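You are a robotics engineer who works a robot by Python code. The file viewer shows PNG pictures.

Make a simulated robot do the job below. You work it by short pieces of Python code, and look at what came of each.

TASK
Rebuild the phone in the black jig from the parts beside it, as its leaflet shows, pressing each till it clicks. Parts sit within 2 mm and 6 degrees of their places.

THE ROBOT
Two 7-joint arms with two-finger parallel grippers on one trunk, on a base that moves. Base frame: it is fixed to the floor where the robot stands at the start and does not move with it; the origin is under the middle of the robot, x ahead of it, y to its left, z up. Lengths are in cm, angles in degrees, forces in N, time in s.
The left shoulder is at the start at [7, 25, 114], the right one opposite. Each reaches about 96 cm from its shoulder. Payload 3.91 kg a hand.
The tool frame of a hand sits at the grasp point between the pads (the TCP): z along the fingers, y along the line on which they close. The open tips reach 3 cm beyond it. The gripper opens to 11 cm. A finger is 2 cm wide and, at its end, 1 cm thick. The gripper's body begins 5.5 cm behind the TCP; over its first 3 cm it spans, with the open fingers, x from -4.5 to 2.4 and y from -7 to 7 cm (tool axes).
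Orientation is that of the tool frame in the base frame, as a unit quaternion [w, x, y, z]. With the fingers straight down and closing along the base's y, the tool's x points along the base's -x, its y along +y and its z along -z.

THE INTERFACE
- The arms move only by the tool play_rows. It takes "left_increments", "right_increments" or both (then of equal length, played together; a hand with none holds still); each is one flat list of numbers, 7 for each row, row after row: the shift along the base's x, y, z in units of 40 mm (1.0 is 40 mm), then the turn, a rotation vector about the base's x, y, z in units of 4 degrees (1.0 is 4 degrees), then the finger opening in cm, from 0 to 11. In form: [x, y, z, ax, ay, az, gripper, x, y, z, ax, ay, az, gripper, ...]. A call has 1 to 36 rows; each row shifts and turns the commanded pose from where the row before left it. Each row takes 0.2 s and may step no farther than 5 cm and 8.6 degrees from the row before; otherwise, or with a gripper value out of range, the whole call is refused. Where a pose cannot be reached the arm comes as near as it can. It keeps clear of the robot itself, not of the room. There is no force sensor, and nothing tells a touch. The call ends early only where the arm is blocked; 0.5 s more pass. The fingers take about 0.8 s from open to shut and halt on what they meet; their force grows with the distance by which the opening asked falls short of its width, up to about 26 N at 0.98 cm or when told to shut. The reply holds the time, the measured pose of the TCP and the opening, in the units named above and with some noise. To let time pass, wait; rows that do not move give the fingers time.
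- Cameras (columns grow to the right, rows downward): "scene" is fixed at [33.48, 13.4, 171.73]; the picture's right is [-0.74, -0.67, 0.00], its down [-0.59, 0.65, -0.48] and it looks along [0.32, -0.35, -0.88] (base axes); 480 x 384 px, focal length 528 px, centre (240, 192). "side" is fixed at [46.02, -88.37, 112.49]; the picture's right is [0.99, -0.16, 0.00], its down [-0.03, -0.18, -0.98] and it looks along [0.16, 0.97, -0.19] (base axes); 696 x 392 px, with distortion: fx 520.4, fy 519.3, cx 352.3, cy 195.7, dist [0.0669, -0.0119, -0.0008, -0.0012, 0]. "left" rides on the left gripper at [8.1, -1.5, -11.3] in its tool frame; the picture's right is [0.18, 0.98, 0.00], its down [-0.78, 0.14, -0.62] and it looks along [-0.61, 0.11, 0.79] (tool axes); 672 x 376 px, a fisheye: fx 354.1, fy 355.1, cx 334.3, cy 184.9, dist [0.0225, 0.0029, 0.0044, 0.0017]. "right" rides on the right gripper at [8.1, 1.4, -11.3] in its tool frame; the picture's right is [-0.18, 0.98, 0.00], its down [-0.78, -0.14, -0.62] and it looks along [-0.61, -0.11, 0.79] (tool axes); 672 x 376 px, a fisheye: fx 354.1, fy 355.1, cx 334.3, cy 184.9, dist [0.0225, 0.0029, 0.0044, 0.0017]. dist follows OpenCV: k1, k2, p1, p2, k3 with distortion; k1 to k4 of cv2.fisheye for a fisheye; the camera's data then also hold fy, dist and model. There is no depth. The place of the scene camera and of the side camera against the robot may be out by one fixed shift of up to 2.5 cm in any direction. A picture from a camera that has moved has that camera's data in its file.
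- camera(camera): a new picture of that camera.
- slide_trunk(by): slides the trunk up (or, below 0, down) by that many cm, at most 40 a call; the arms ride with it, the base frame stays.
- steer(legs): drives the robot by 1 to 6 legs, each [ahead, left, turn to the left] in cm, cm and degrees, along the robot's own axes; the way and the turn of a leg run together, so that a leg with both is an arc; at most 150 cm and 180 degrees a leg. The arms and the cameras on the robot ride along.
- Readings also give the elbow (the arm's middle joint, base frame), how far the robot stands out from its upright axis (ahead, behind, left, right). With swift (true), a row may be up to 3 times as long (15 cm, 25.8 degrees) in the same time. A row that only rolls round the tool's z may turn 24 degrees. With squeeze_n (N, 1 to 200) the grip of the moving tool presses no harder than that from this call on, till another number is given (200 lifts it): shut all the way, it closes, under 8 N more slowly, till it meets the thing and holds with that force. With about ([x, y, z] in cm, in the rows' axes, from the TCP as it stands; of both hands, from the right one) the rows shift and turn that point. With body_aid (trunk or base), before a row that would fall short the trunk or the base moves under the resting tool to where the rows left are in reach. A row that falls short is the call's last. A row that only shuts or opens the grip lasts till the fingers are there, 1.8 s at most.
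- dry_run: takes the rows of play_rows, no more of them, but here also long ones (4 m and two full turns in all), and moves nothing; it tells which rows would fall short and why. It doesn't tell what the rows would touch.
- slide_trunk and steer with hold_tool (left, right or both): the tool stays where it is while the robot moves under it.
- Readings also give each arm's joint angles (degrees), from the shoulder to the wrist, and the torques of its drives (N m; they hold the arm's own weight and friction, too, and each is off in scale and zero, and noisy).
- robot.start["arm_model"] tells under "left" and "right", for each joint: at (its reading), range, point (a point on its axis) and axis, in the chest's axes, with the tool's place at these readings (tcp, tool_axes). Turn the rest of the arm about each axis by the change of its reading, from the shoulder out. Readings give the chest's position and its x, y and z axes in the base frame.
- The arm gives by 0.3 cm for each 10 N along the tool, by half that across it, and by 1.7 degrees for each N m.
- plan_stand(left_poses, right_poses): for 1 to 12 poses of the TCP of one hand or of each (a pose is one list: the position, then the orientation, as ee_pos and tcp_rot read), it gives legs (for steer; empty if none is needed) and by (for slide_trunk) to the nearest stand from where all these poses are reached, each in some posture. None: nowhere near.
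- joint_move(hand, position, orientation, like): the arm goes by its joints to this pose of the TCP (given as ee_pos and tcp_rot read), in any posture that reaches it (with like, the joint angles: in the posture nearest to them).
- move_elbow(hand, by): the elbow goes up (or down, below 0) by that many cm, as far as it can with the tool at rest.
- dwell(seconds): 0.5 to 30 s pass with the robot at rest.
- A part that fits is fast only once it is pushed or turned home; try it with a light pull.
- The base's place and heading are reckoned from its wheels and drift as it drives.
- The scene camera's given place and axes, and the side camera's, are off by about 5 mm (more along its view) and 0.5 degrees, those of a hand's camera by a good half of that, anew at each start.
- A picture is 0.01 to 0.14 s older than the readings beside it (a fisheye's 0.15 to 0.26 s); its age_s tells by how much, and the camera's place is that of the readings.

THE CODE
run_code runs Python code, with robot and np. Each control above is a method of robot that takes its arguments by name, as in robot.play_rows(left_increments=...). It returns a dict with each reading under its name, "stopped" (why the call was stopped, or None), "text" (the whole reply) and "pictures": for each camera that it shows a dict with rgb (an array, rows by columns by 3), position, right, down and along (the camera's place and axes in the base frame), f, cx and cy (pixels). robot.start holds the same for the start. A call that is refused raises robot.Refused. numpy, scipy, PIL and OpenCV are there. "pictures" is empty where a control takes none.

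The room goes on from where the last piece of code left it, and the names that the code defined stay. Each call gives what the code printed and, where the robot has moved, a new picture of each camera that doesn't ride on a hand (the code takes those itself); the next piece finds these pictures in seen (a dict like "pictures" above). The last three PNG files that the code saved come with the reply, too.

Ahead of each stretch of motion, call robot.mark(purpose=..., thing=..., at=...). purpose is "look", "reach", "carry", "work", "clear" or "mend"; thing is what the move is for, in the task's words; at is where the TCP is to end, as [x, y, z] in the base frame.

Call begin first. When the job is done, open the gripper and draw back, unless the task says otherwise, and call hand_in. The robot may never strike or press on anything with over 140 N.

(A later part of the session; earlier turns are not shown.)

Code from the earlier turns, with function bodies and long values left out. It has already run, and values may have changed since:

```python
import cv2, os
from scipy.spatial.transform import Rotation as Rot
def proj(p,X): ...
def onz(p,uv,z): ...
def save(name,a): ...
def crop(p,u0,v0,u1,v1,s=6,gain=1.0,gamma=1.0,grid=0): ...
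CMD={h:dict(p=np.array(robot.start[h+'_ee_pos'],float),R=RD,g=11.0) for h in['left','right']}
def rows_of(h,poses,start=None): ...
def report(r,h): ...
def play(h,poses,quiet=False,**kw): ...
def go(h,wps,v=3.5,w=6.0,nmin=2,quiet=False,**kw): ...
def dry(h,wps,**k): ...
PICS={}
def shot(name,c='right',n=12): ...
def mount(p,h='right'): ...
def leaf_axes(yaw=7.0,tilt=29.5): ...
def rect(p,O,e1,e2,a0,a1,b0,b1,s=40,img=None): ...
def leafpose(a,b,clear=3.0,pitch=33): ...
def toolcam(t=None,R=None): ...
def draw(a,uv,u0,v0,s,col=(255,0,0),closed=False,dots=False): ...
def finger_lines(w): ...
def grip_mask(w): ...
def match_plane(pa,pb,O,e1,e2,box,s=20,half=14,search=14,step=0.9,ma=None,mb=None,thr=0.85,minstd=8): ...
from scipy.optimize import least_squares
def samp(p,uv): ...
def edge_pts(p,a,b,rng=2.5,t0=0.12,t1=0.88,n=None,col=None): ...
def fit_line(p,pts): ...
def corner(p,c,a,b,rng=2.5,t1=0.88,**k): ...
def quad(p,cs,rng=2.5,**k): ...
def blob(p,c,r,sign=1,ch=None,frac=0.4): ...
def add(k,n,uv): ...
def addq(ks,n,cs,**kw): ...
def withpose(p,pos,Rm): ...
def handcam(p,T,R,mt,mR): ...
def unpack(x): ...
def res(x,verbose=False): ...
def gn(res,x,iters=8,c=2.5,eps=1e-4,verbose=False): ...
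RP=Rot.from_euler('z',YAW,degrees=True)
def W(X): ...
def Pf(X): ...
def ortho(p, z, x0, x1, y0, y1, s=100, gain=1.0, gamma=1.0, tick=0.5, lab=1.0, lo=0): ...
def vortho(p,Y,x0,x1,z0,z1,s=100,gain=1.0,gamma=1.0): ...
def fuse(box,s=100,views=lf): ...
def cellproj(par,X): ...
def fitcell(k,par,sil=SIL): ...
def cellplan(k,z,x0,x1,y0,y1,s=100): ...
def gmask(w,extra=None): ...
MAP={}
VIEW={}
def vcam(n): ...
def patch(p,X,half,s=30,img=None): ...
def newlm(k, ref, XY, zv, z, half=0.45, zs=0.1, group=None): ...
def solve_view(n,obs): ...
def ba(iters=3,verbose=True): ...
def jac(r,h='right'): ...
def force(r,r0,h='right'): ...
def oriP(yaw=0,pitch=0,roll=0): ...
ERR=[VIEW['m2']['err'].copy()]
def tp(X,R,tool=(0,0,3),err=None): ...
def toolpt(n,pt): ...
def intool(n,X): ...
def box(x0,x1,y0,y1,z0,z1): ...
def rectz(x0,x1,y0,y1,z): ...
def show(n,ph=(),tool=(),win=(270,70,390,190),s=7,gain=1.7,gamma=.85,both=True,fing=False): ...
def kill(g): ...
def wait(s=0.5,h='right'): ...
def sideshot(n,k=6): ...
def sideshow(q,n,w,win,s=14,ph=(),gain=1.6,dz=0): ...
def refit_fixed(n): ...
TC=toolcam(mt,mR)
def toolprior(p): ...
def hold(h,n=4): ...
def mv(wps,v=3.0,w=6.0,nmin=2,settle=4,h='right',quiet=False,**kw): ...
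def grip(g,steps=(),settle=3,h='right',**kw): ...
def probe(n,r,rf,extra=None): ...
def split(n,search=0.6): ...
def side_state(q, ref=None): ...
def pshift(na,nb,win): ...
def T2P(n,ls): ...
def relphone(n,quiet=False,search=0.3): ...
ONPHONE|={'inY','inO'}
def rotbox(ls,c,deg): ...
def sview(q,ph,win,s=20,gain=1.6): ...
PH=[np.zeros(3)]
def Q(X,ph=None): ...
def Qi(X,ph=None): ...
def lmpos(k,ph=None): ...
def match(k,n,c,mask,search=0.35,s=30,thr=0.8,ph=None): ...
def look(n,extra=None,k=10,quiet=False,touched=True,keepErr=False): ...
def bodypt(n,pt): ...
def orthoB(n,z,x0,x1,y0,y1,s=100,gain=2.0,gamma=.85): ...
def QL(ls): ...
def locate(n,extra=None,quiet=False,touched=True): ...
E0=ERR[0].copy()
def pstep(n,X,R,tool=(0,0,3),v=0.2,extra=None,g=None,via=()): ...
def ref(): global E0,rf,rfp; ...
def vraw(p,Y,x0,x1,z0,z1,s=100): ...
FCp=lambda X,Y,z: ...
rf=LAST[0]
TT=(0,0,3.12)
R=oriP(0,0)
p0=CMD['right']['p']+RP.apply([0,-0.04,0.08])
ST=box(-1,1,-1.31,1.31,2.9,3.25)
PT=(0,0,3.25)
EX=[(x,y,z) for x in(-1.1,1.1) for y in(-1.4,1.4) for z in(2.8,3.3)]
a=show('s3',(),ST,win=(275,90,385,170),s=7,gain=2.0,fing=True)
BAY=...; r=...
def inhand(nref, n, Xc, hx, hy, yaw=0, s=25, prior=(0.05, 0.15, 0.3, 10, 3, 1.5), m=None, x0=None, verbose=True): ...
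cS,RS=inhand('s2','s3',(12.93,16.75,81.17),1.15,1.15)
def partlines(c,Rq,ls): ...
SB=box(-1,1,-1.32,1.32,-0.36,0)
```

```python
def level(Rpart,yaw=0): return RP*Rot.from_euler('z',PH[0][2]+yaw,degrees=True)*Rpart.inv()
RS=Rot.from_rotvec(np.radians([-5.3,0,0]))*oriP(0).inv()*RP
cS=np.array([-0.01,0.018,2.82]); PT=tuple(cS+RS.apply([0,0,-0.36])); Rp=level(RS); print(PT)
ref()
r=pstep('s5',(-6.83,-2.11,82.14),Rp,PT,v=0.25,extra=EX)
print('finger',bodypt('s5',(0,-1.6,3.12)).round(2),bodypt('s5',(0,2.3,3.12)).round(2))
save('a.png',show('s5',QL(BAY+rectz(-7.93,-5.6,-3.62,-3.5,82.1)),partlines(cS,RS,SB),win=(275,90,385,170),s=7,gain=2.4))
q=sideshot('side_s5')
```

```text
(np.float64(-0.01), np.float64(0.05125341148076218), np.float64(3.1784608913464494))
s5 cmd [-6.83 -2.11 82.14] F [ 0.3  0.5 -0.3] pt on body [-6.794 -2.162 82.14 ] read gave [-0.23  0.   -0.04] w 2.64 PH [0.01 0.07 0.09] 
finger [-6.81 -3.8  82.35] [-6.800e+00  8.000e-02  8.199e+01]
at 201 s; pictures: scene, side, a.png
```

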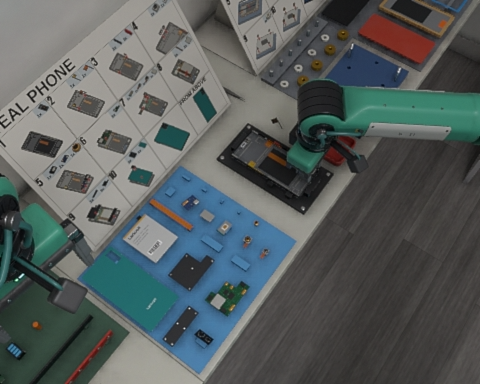

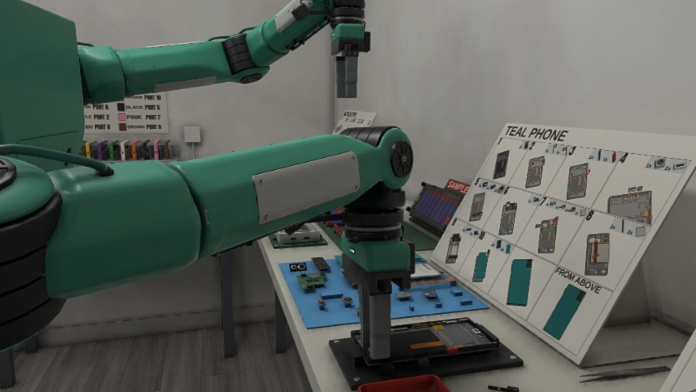

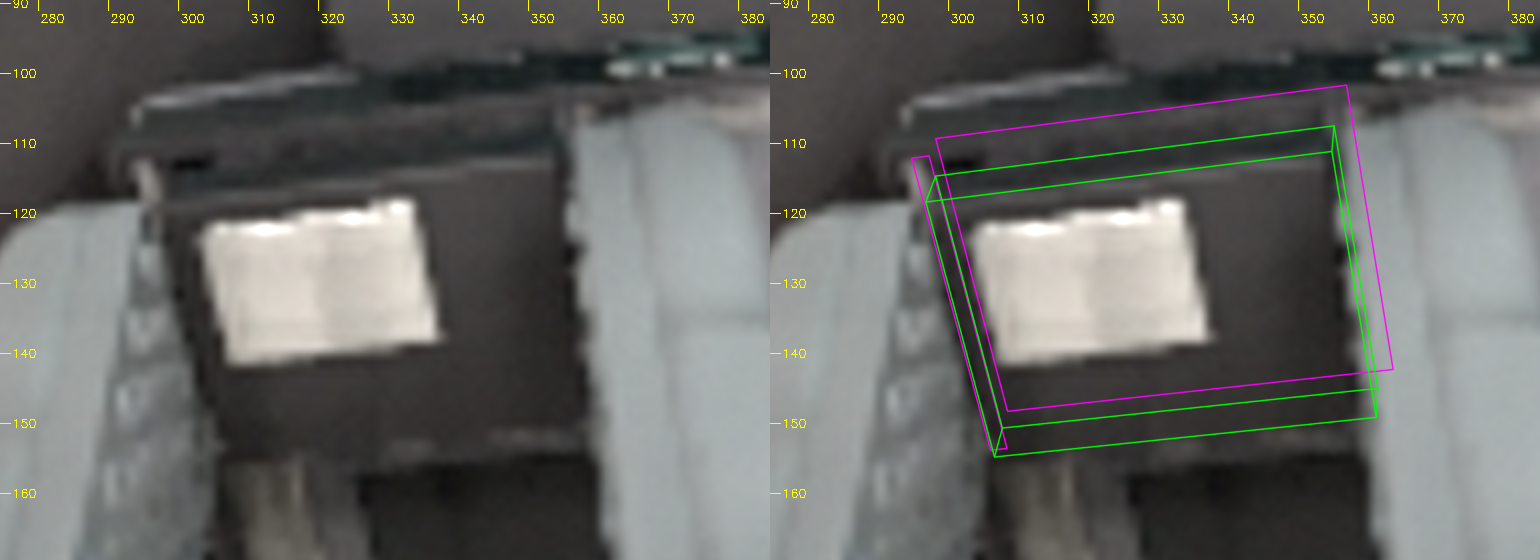

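```python
p0=CMD['right']['p']+RP.apply([-0.03,0.05,-0.03]); R=oriP(PH[0][2],0)
r=play('right',[(p0,Rp,0)]*3+[(p0,Rp,3.3)]*3,quiet=True)
r=mv([(tp(Q((-6.7,-2.1,82.85)),R,TT),R)],v=0.4)
look('s6')
save('a.png',orthoB('s6',82.15,-8.6,-5,-4.2,0.5,200,2.6))
```

```text
right t 204.0 pos [ 59.2  -34.49  86.16] err [-0.14  0.18  0.48] rot err [-0.22 -0.13  0.02] w 3.33 stopped None
s6 fixed 9 phone 5 rms 0.34 bad [] sd [0.017 0.016 0.027] err [-0.153  0.049  0.305] rot [-0.22 -0.16 -0.06] PH [0.01 0.05 0.24]
at 204 s; pictures: scene, side, a.png
```

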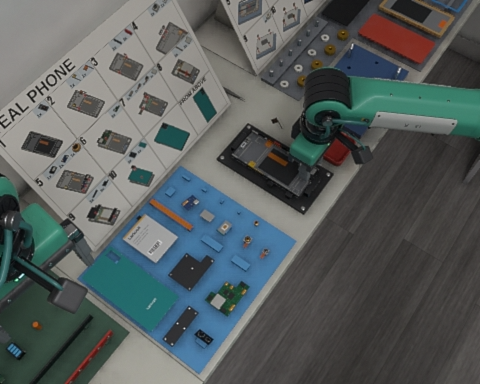

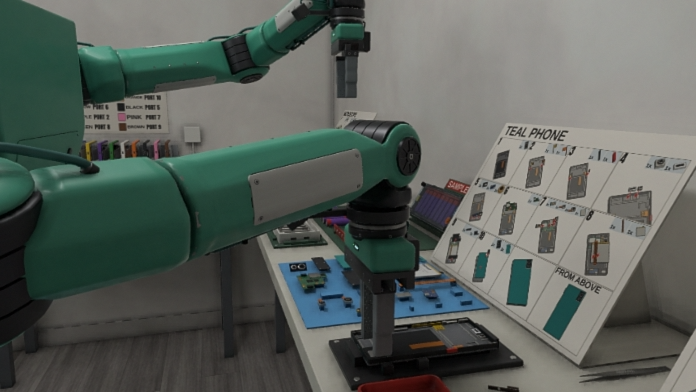

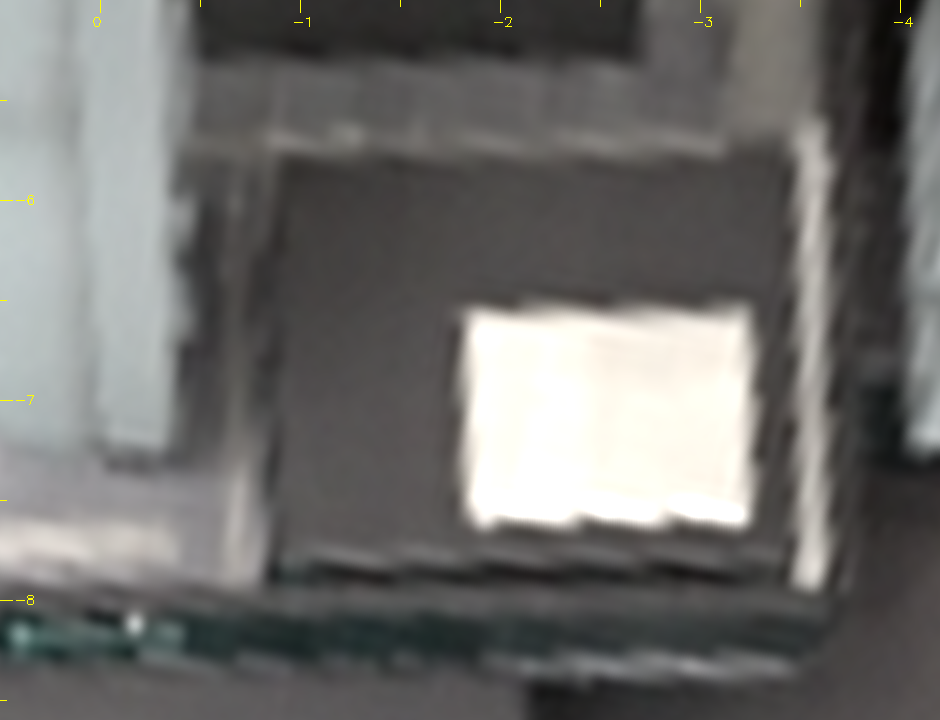

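```python
ref()
robot.mark(purpose='work',thing='speaker',at=list(tp(Q((-6.65,-2.12,82.0)),R,TT)))
r=mv([(tp(Q((-6.65,-2.12,82.65)),R,TT),R,0.0,0.06)],settle=1,quiet=True,squeeze_n=8)
r=pstep('s7',(-6.65,-2.12,81.45),R,TT,v=0.25)
q=sideshot('side_s7'); print(side_state(q))
save('a.png',orthoB('s7',82.15,-8.6,-5,-4.2,0.5,200,2.6))
```

```text
s7 cmd [-6.65 -2.12 81.45] F [-3.6 -0.8 12.9] pt on body [-6.661 -2.148 81.991] read gave [-0.15 -0.2   0.48] w 0.02 PH [0.01 0.05 0.04] 
{'Lnear': 0.019, 'Lmid': 0.025, 'Lfar': 0.038, 'Rnear': 0.151, 'Rfar': 0.024, 'matedge': 0.001}
at 209 s; pictures: scene, side, a.png
```

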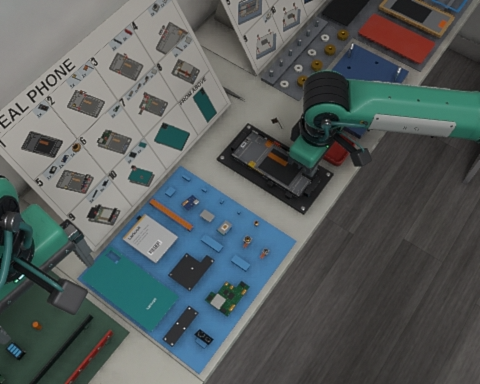

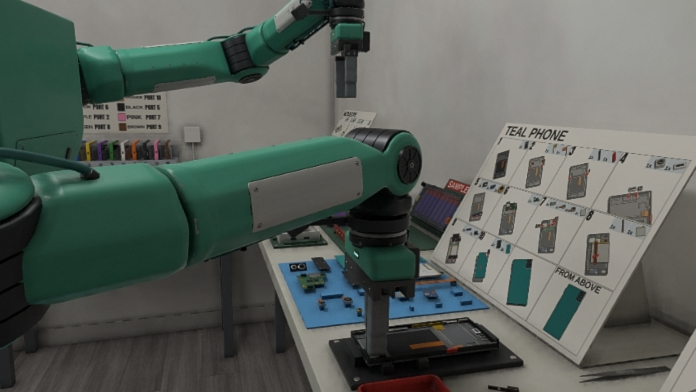

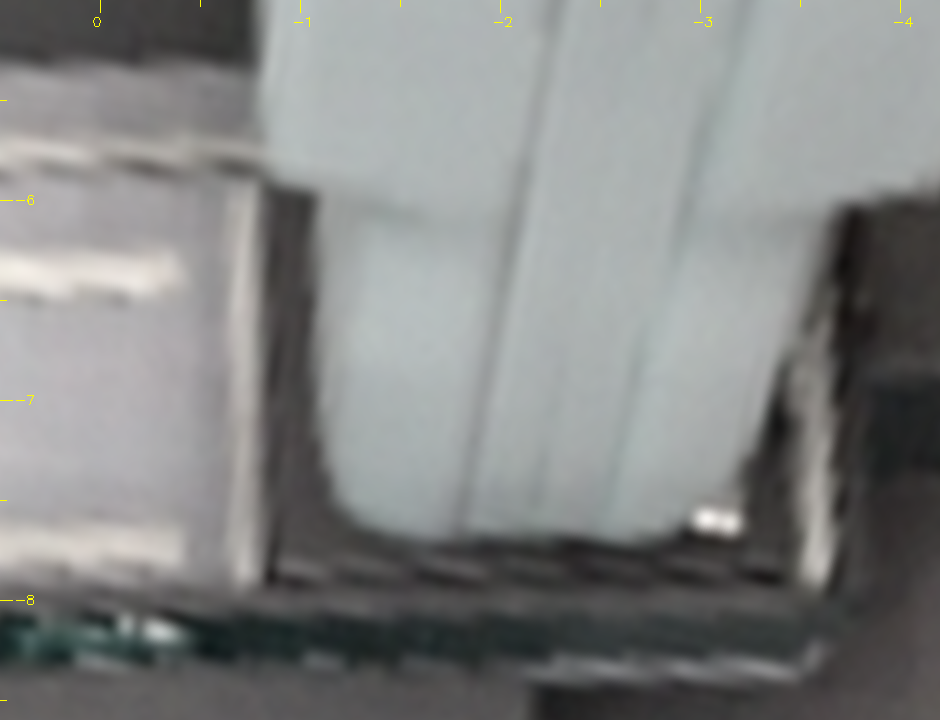

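```python
R0=oriP(-3,0)
robot.mark(purpose='clear',thing='speaker',at=list(tp((-2.5,3.2,83.6),R0)))
r=mv([(tp(Q((-6.65,-2.12,82.7)),R,TT,err=E0),R,None,0.6),(tp((-2.5,3.2,83.6),R0),R0,2.0,2.5)])
look('s8'); q=sideshot('side_s8',10)
save('a.png',np.vstack([orthoB(n,82.03,-8.4,-5.2,-4.2,0.5,200,2.2) for n in('s6','s8')]))
save('b.png',np.hstack([ortho(vcam(n),80.88,6.6,9.9,14.4,18.4,130,1.7,.9) for n in('m1','s1','e19')]))
```

```text
right t 211.1 pos [ 62.65 -28.84  86.81] err [-0.24  0.13  0.52] rot err [ 0.   -0.11  0.24] w 2.01 stopped None
s8 fixed 13 phone 6 rms 0.34 bad ['mtail', 'nD'] sd [0.015 0.017 0.019] err [-0.149  0.039  0.444] rot [-0.   -0.05  0.14] PH [0.02 0.03 0.04]
at 211 s; pictures: scene, side, a.png, b.png
```

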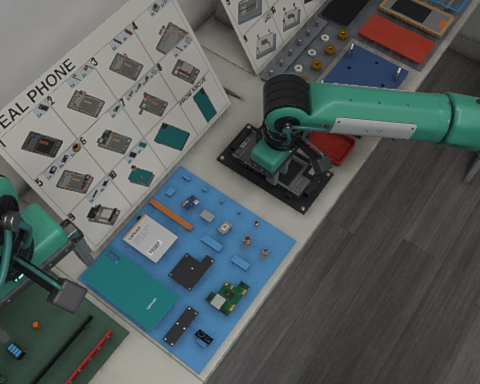

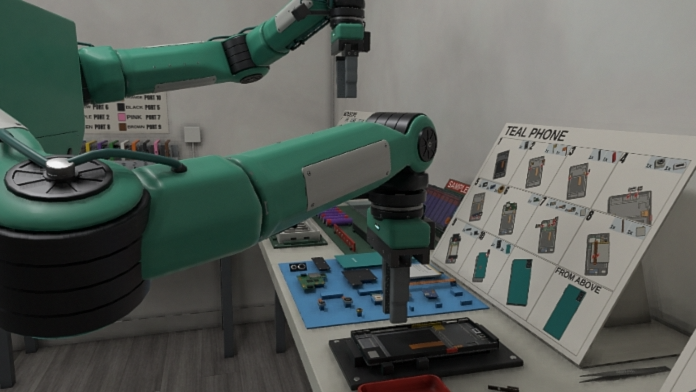

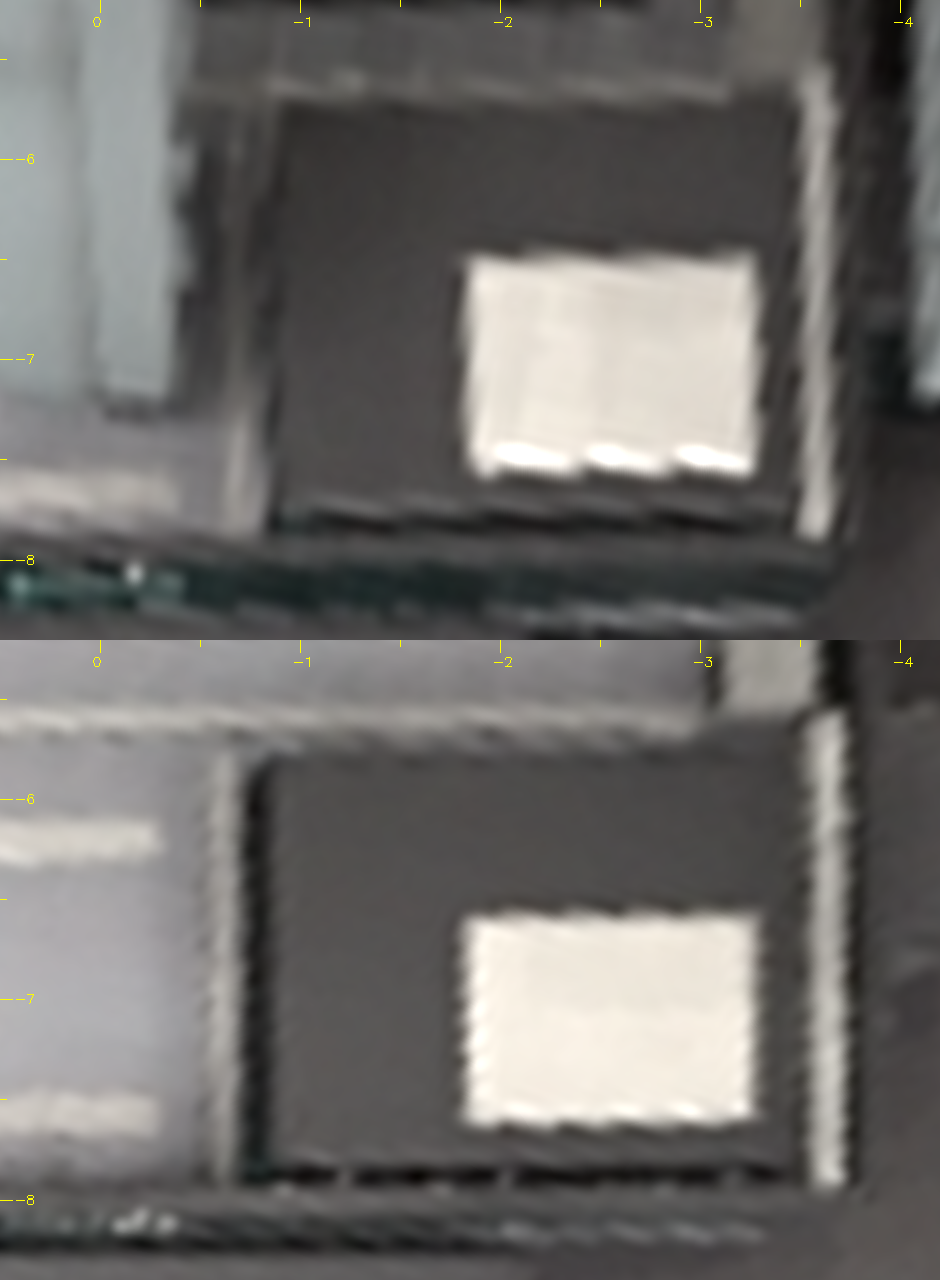

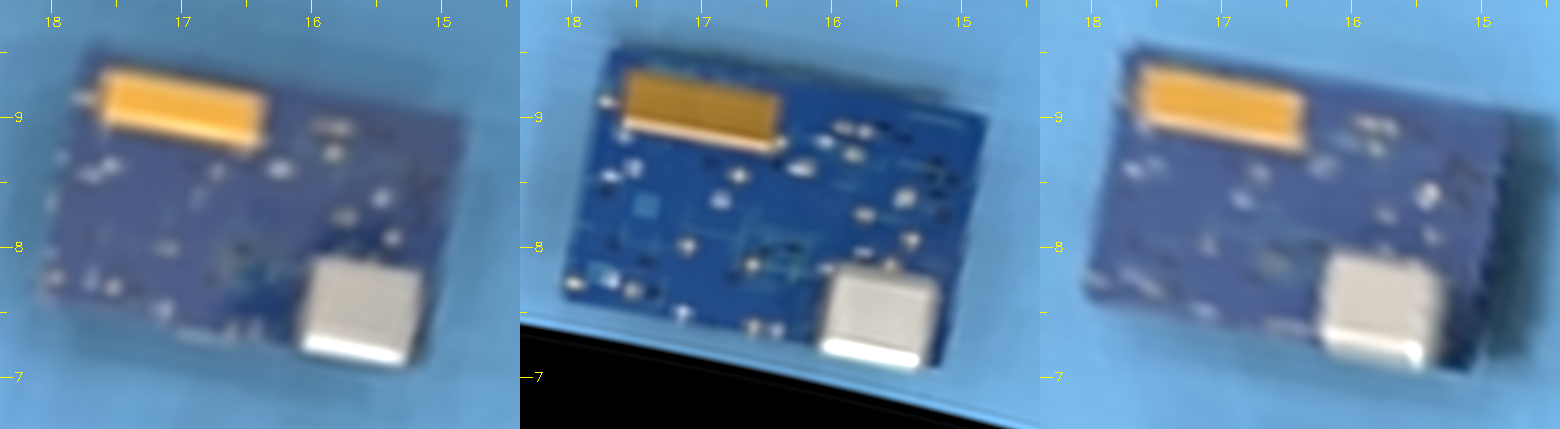

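```python
R=oriP(-10.7,0)
robot.mark(purpose='reach',thing='sub-board',at=list(tp((8.3,16.43,80.9),R)))
r=mv([(tp((7.3,15.0,83.2),R),R,3.7),(tp((8.3,16.43,82.0),R),R,3.7,1.5)],v=3.5)
look('b1')
BB=rotbox(box(8.3-.98,8.3+.98,16.43-1.465,16.43+1.465,80.8,80.88),(8.3,16.43),-10.7)
save('a.png',show('b1',BB,win=(270,75,390,165),s=7,gain=1.7,fing=True))
save('b.png',ortho(vcam('b1'),80.88,6.6,9.9,14.4,18.4,220,1.7,.9))
```

```text
right t 213.8 pos [ 71.84 -14.49  85.11] err [-0.35  0.15  0.55] rot err [-0.34  0.01  0.26] w 3.71 stopped None
b1 fixed 12 phone 4 rms 0.4 bad ['rA'] sd [0.01  0.009 0.019] err [-0.152  0.164  0.387] rot [-0.2  -0.05  0.28] PH [0.05 0.06 0.1 ]
at 214 s; pictures: scene, side, a.png, b.png
```

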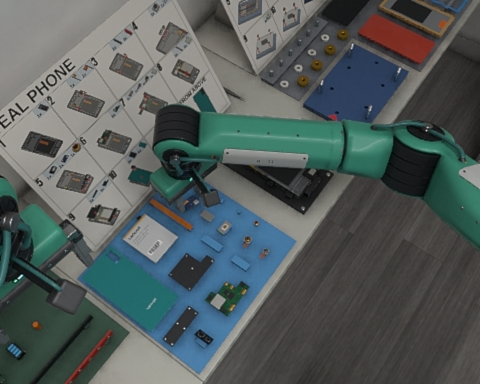

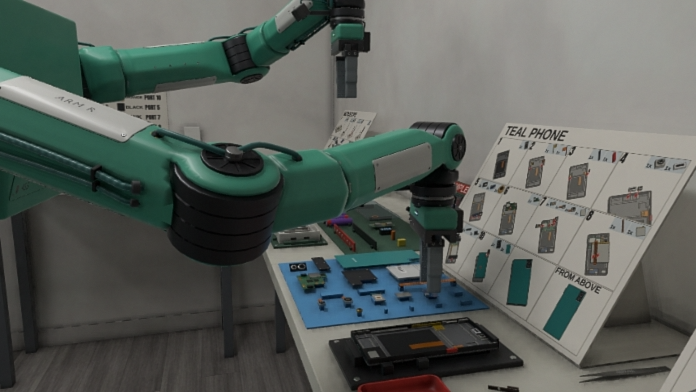

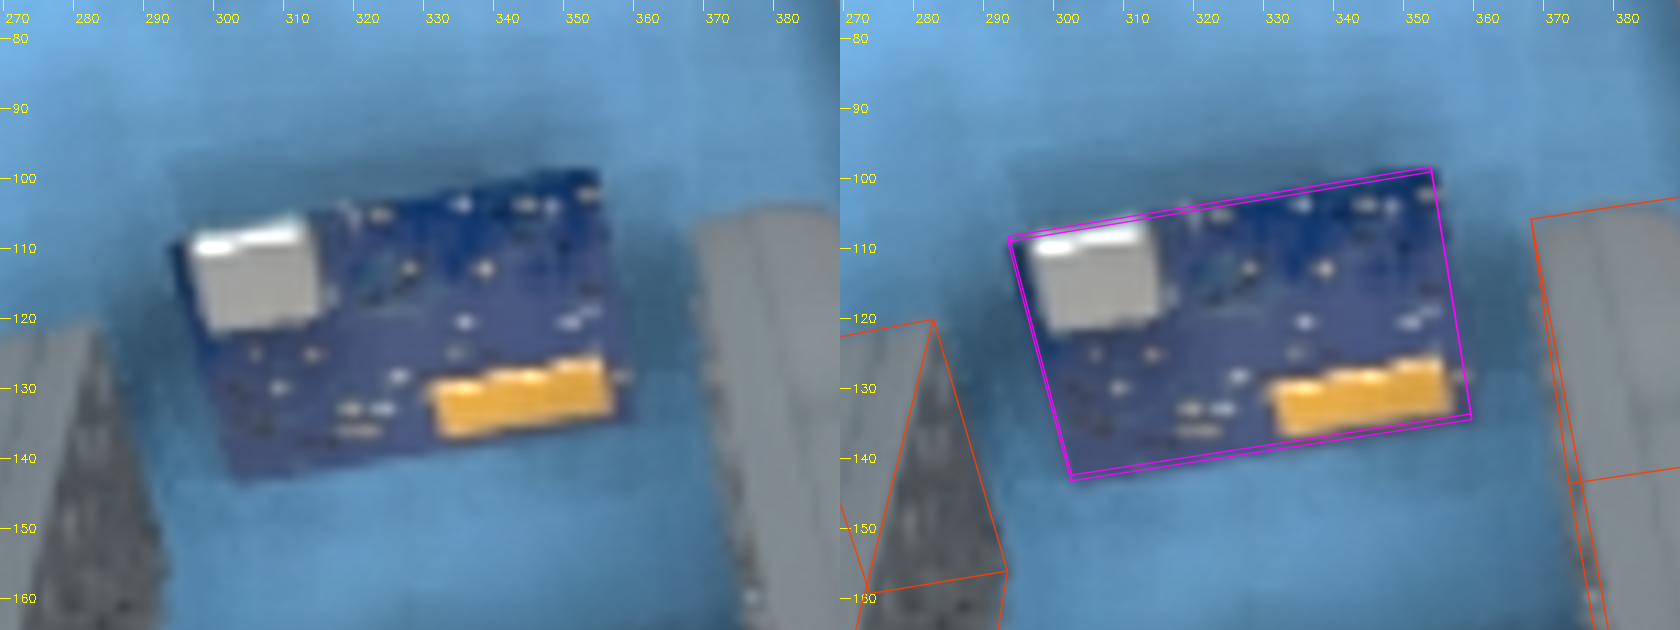

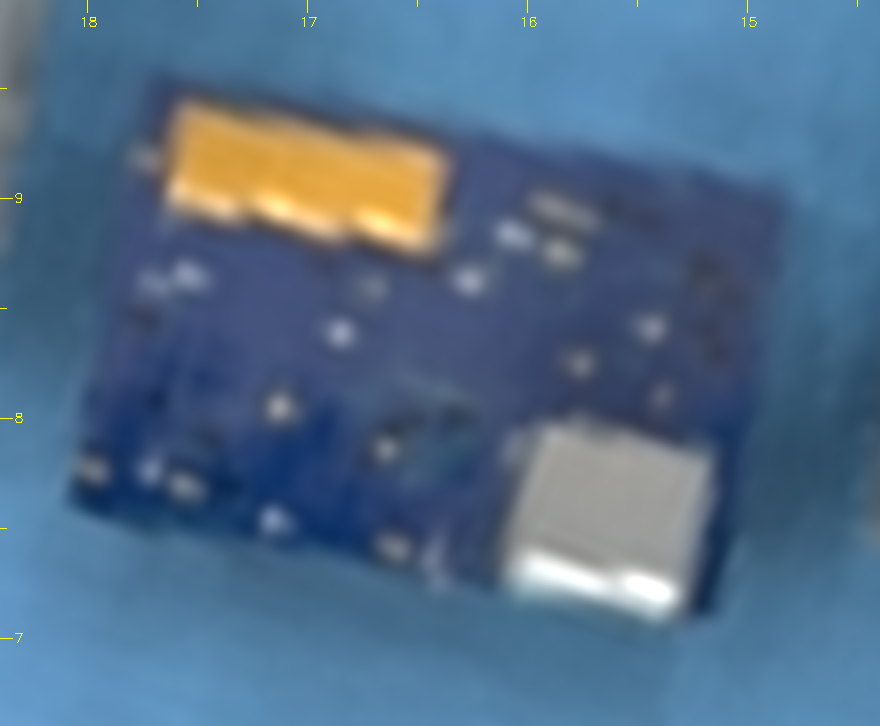

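```python
r=mv([(tp((8.32,16.44,80.72),R,TT),R)],v=0.6,settle=3,quiet=True)
look('b2'); print(intool('b2',(8.32,16.44,80.87)).round(2))
BB=rotbox(box(8.32-.99,8.32+.99,16.44-1.48,16.44+1.48,80.8,80.87),(8.32,16.44),-10.7)
save('a.png',show('b2',BB,win=(270,85,390,175),s=7,gain=1.7,fing=True))
```

```text
b2 fixed 11 phone 4 rms 0.32 bad ['shFR'] sd [0.01  0.008 0.017] err [-0.123  0.121  0.369] rot [-0.22 -0.03  0.26] PH [0.06 0.06 0.06]
[0.04 0.05 2.95]
at 215 s; pictures: scene, side, a.png
```

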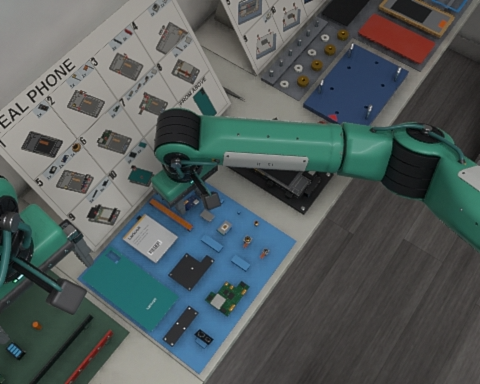

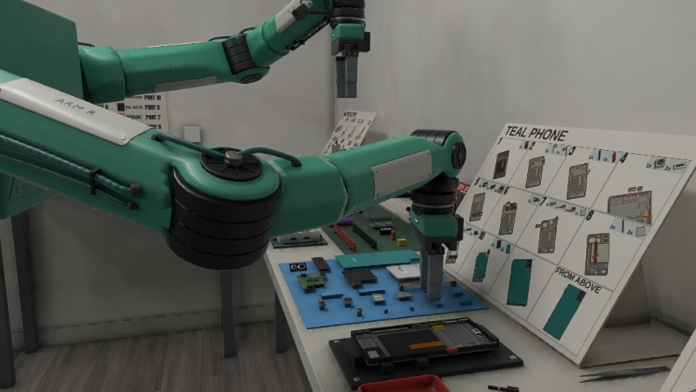

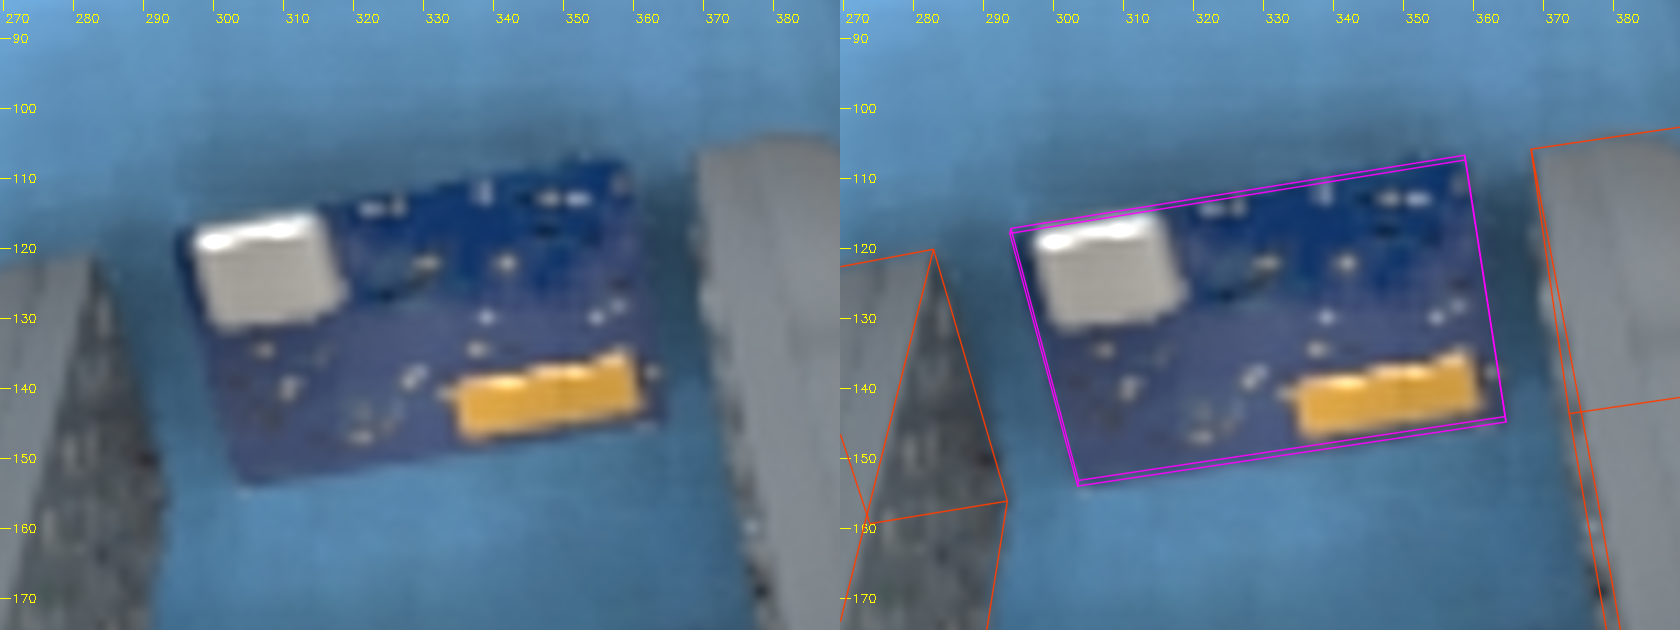

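```python
r=grip(0,settle=3,squeeze_n=4)
kill('subboard')
look('b3',quiet=True,keepErr=True)
cS,RS=inhand('b2','b3',(8.32,16.44,80.87),1.05,1.35,yaw=-10.7,prior=(0.05,0.15,0.3,10,10,1.5))
SB=box(-.99,.99,-1.48,1.48,-0.07,0)
save('a.png',show('b3',(),partlines(cS,RS,SB),win=(270,85,390,175),s=7,gain=1.7,fing=True))
```

```text
right t 216.9 pos [ 71.99 -14.59  84.04] err [-0.23  0.16  0.59] rot err [-0.33  0.24  0.14] w 2.98 stopped None
centre in tool [ 0.051 -0.003  2.893] was [0.038 0.048 2.952] rot about tool xyz [-2.5 -1.1 -0.3] sd [0.03 0.01 0.05 0.85 0.64 0.42] rms 0.40285714285714286
at 217 s; pictures: scene, side, a.png
```

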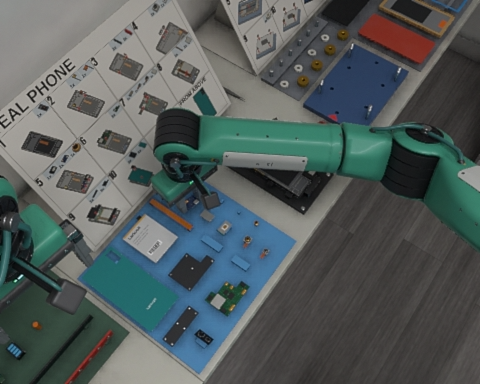

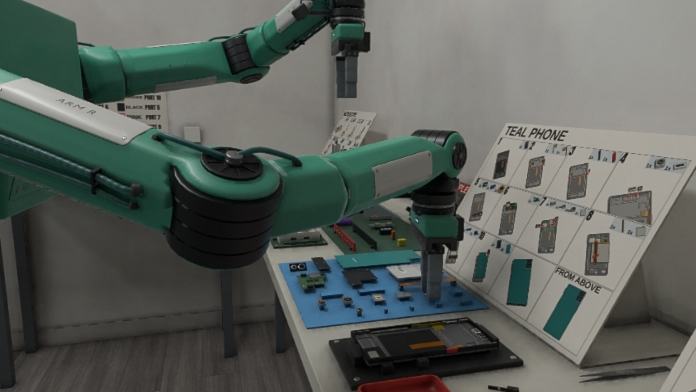

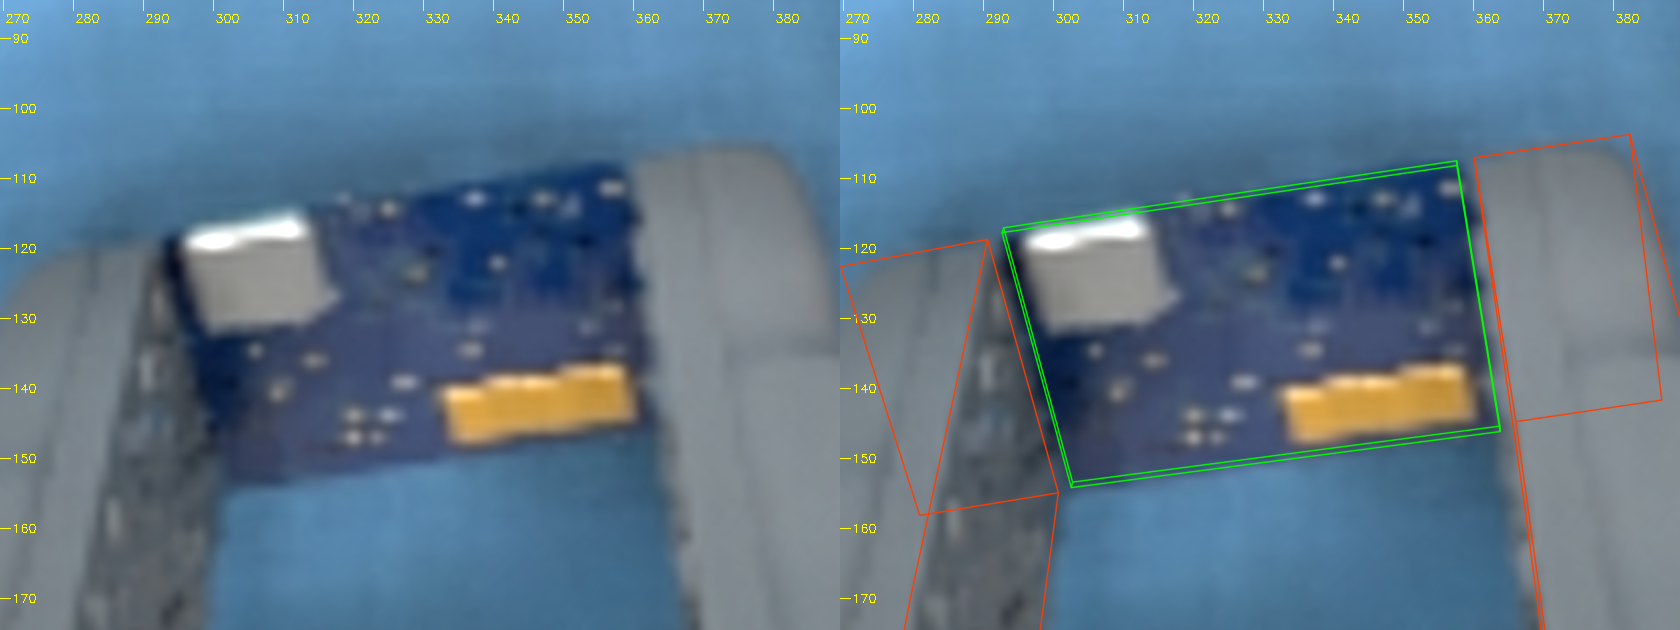

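```python
PT=tuple(cS+RS.apply([0,0,-0.07])); Rp=level(RS); EX=[(x,y,z) for x in(-1.1,1.15) for y in(-1.55,1.55) for z in(2.5,3.1)]
robot.mark(purpose='carry',thing='sub-board',at=list(tp(Q((-6.82,0.9,82.2)),Rp,PT)))
r=mv([(tp((8.3,16.4,81.8),R,PT),R,None,1.0),(tp((6.5,14.5,83.3),R,PT),R,None,2.5),(tp(Q((-6.0,1.7,83.3)),Rp,PT),Rp,None,3.8),(tp(Q((-6.82,0.9,82.85)),Rp,PT),Rp,None,1.0)])
look('b4',extra=EX); print('part',bodypt('b4',PT).round(3))
inhand('b2','b4',(8.32,16.44,80.87),0.9,1.35,yaw=-10.7,prior=(0.05,0.15,0.3,10,10,1.5))
BAY=rectz(-7.93,-5.75,-0.63,2.42,81.85)
save('a.png',show('b4',QL(BAY),partlines(cS,RS,SB),win=(270,85,400,175),s=6,gain=2.0,fing=True))
```

```text
right t 220.2 pos [ 58.84 -31.47  85.82] err [-0.12  0.08  0.38] rot err [0.15 0.47 0.06] w 2.98 stopped None
b4 fixed 10 phone 1 rms 0.34 bad [] sd [0.016 0.014 0.024] err [-0.109  0.048  0.29 ] rot [ 0.16  0.38 -0.03] PH [ 0.06  0.09 -0.  ]
part [-6.824  0.838 82.772]
centre in tool [ 0.031 -0.004  2.918] was [0.038 0.048 2.952] rot about tool xyz [-2.1 -1.3 -0.2] sd [0.03 0.01 0.05 0.85 0.72 0.41] rms 0.45428571428571435
at 220 s; pictures: scene, side, a.png
```

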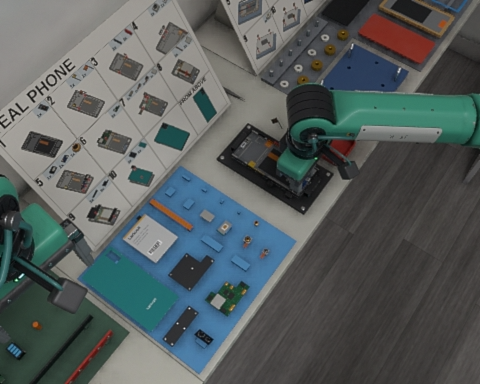

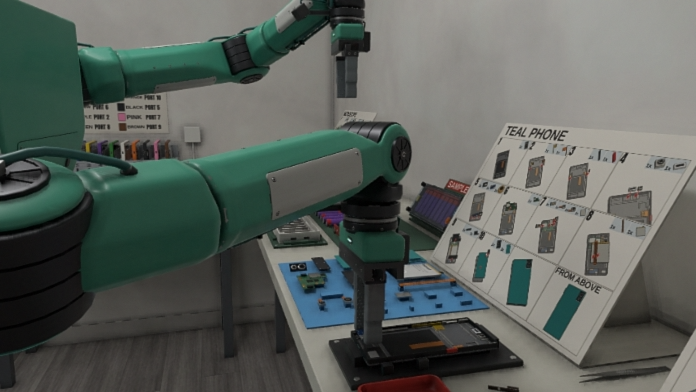

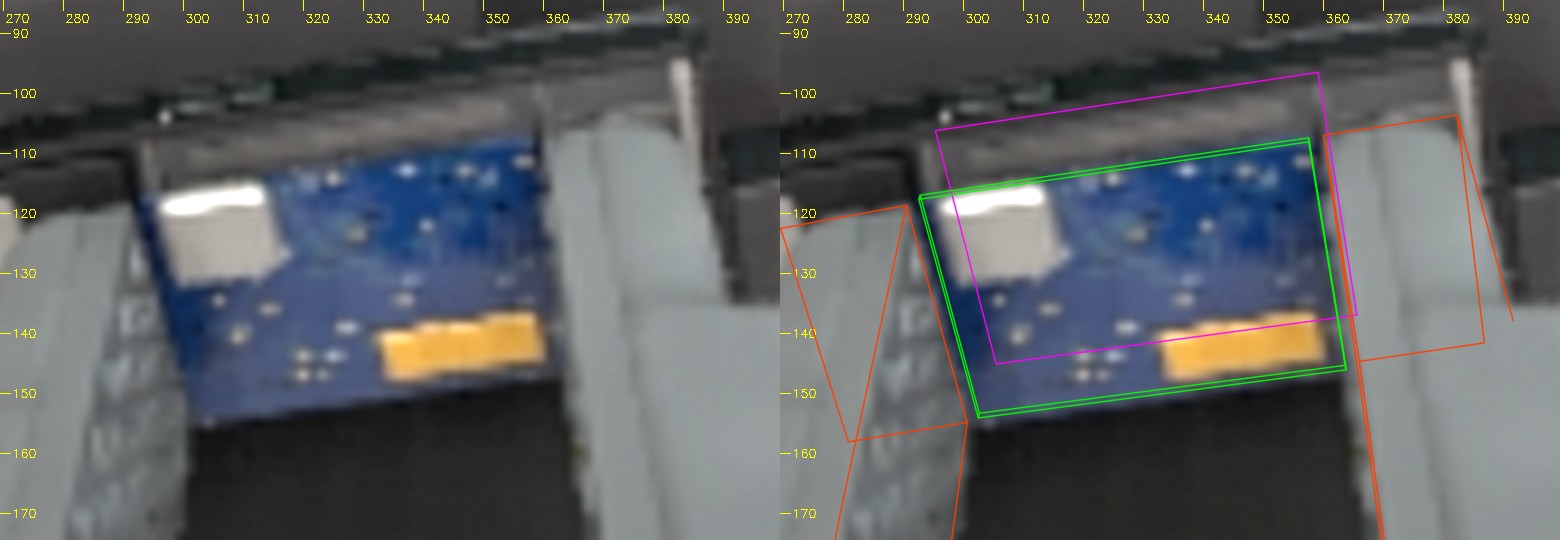

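```python
ONPHONE|={'inS','inB','inF','inM','inC'}
def newlmB(k,ref,XY,zv,z=None,half=0.4,group='frame'):
    # XY read in orthoB(ref,zv); stored in body coordinates
    z=zv if z is None else z; c=vcam(ref); ph=VIEW[ref]['ph']; uv=proj(c,W(Q([XY[0],XY[1],zv],ph))); X=Qi(Pf(onz(c,uv,z)),ph)
    MAP[k]=dict(X=X,z0=z,zs=0.05,half=half,refs=[ref],obs={ref:uv},alive=True,group=group)
for k,xy in dict(sp1=(-6.58,-1.83),sp2=(-6.58,-3.2),sp3=(-7.55,-1.83),sp4=(-7.55,-3.2)).items(): newlmB(k,'s8',xy,82.04,half=0.3,group='inS')
newlmB('cNL','s8',(-7.88,3.56),82.12,half=0.35); newlmB('cNR','s8',(-7.88,-3.56),82.12,half=0.35)
newlmB('usb','s6',(-8.08,-0.1),82.15,half=0.35)
newlmB('cL2','s8',(-5.55,3.56),82.1,half=0.35)
for k in('nB','nD','nA','nC'): MAP[k]['group']='frame'
PH[0]=np.array([0.02,0.03,0.04]); locate('b4',EX,touched=False); print(VIEW['b4']['res']); ERR[0]=VIEW['b4']['err'].copy(); print('part',bodypt('b4',PT).round(3))
save('a.png',np.hstack([orthoB(n,82.1,-9,-3,-4.3,4.3,90,2.0) for n in('s8','b4')]))
```

```text
b4 fixed 10 phone 3 rms 0.32 bad [] sd [0.014 0.013 0.022] err [-0.118  0.041  0.294] rot [ 0.17  0.38 -0.04] PH [0.02 0.03 0.01]
{'sNR': [0.0, -0.1], 'sNL': [0.3, 0.3], 'oNL': [0.1, -0.1], 'motor': [-0.2, 0.2], 'baNR': [-0.1, 0.1], 'fNL': [0.2, 0.2], 'sim': [0.0, 0.1], 'tcC': [1.3, -0.6], 'tcD': [-0.4, -0.1], 'bar1': [0.0, -0.2], 'bar2': [0.0, 0.0], 'sp4': [-0.4, -0.0], 'cNR': [-0.0, -0.2]}
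part [-6.797  0.887 82.775]
at 220 s; pictures: a.png
```

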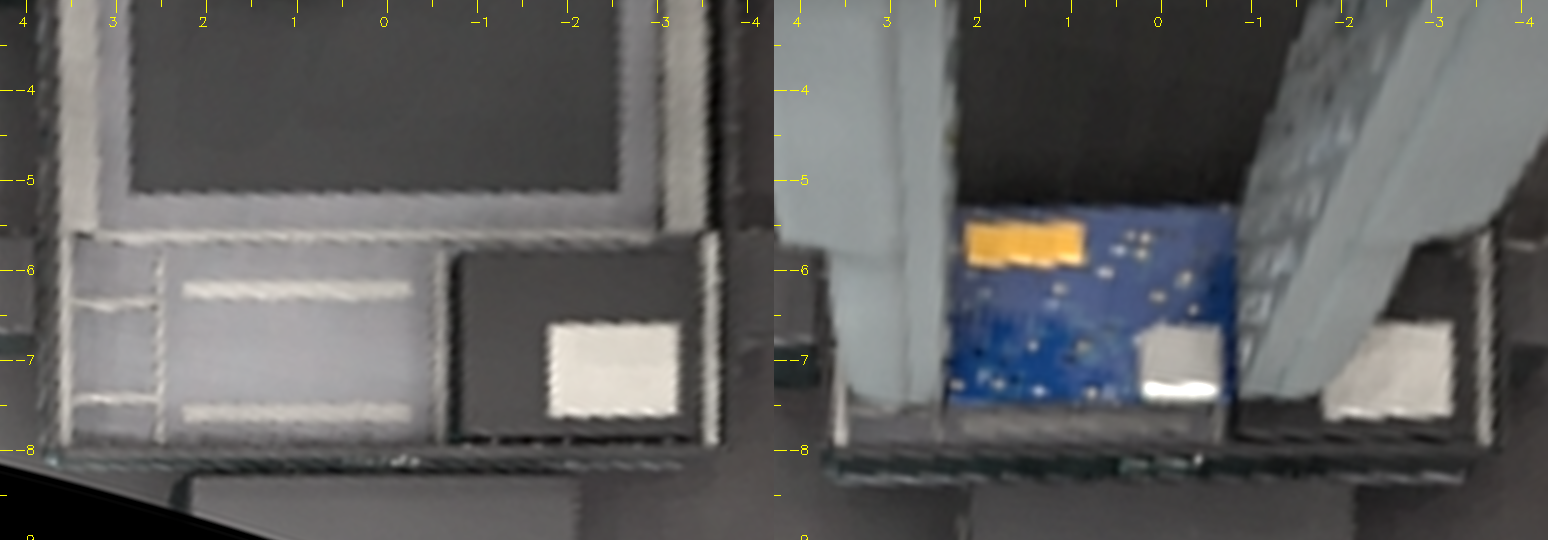

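```python
def pstep(n,X,R,tool=(0,0,3),v=0.2,extra=None,g=None,via=(),touched=False,settle=4,**kw):
    r=mv([(tp(Q(x),R,tool,err=E0),R,None,vv) for x,vv in via]+[(tp(Q(X),R,tool,err=E0),R,g)],v=v,quiet=True,settle=settle,**kw)
    look(n,k=6,quiet=True,extra=extra,keepErr=True,touched=touched)
    print(n,'cmd',np.round(X,2),'F',RP.inv().apply(force(r,rf)).round(1),'pt on body',bodypt(n,tool).round(3),'w',r['right_width'],'PH',PH[0].round(2),'n',len(VIEW[n]['obs']),r['stopped'] or '')
    return r
ref()
r=pstep('b5',(-6.82,0.88,82.2),Rp,PT,v=0.25,extra=EX)
print('finger',bodypt('b5',(0,-1.53,3.12)).round(2),bodypt('b5',(0,2.55,3.12)).round(2))
save('a.png',show('b5',QL(BAY),partlines(cS,RS,SB),win=(270,85,400,175),s=6,gain=2.0))
```

```text
b5 cmd [-6.82  0.88 82.2 ] F [ 1.1  0.3 -0.6] pt on body [-6.832  0.896 82.213] w 2.98 PH [ 0.03  0.04 -0.01] n 11 
finger [-6.79 -0.64 82.12] [-6.78  3.44 81.94]
at 222 s; pictures: scene, side, a.png
```

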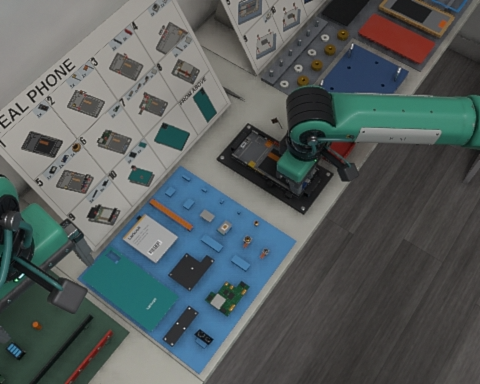

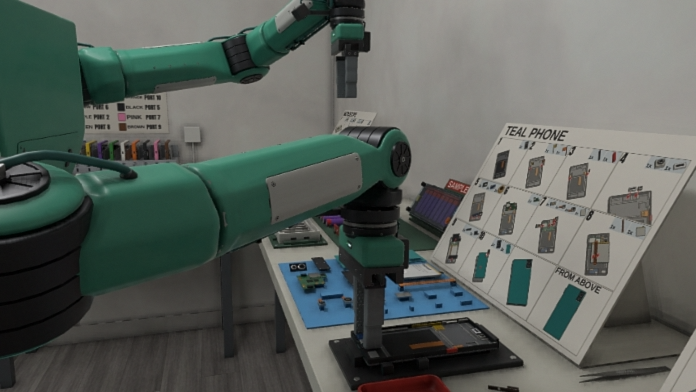

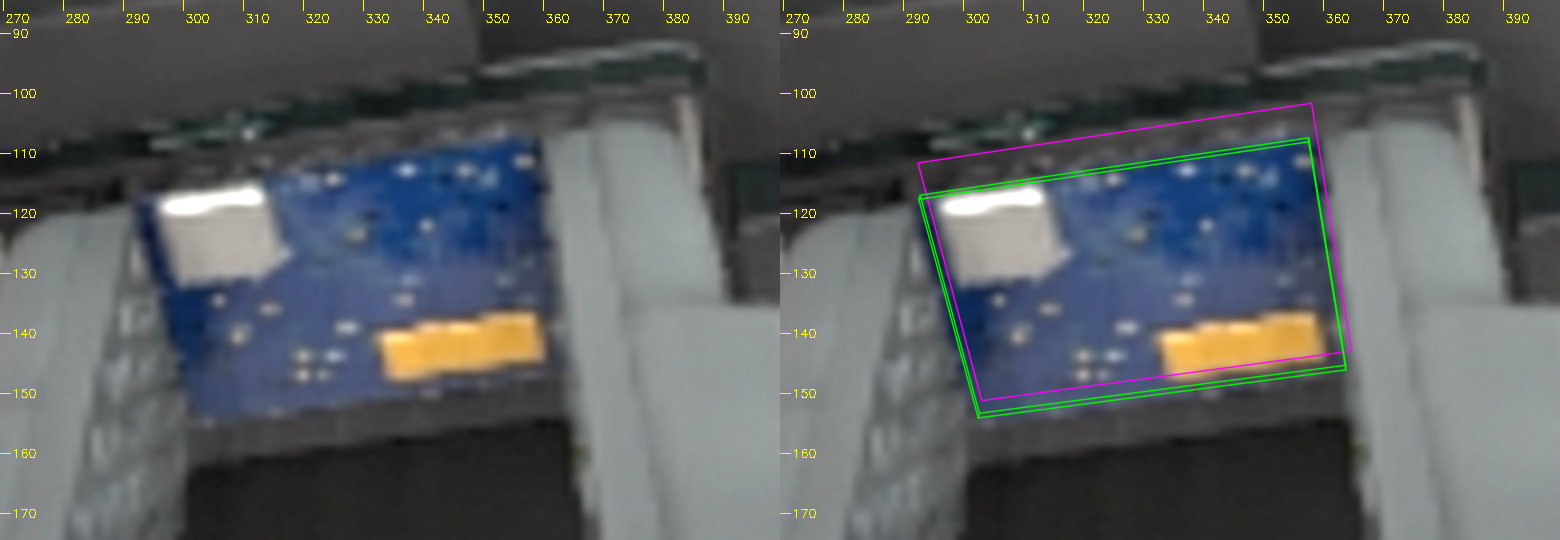

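```python
p0=CMD['right']['p'].copy(); R=oriP(PH[0][2],15); FP=(0.85,0,3.11)
r=play('right',[(p0,Rp,3.35)]*3+[(p0+RP.apply([0,-0.04,0.3]),Rp,3.35)],quiet=True)
r=mv([(tp(Q((-6.8,1.0,82.75)),R,FP),R)],v=0.5)
look('b6')
save('a.png',orthoB('b6',82.0,-8.6,-5,-1.7,3.9,170,2.0))
```

```text
right t 225.2 pos [ 58.63 -31.37  86.09] err [-0.22  0.21  0.41] rot err [-0.13  0.37 -0.07] w 3.41 stopped None
b6 fixed 10 phone 10 rms 0.43 bad [] sd [0.016 0.014 0.02 ] err [-0.143  0.117  0.311] rot [-0.06  0.31 -0.07] PH [ 0.01  0.   -0.12]
at 225 s; pictures: scene, side, a.png
```

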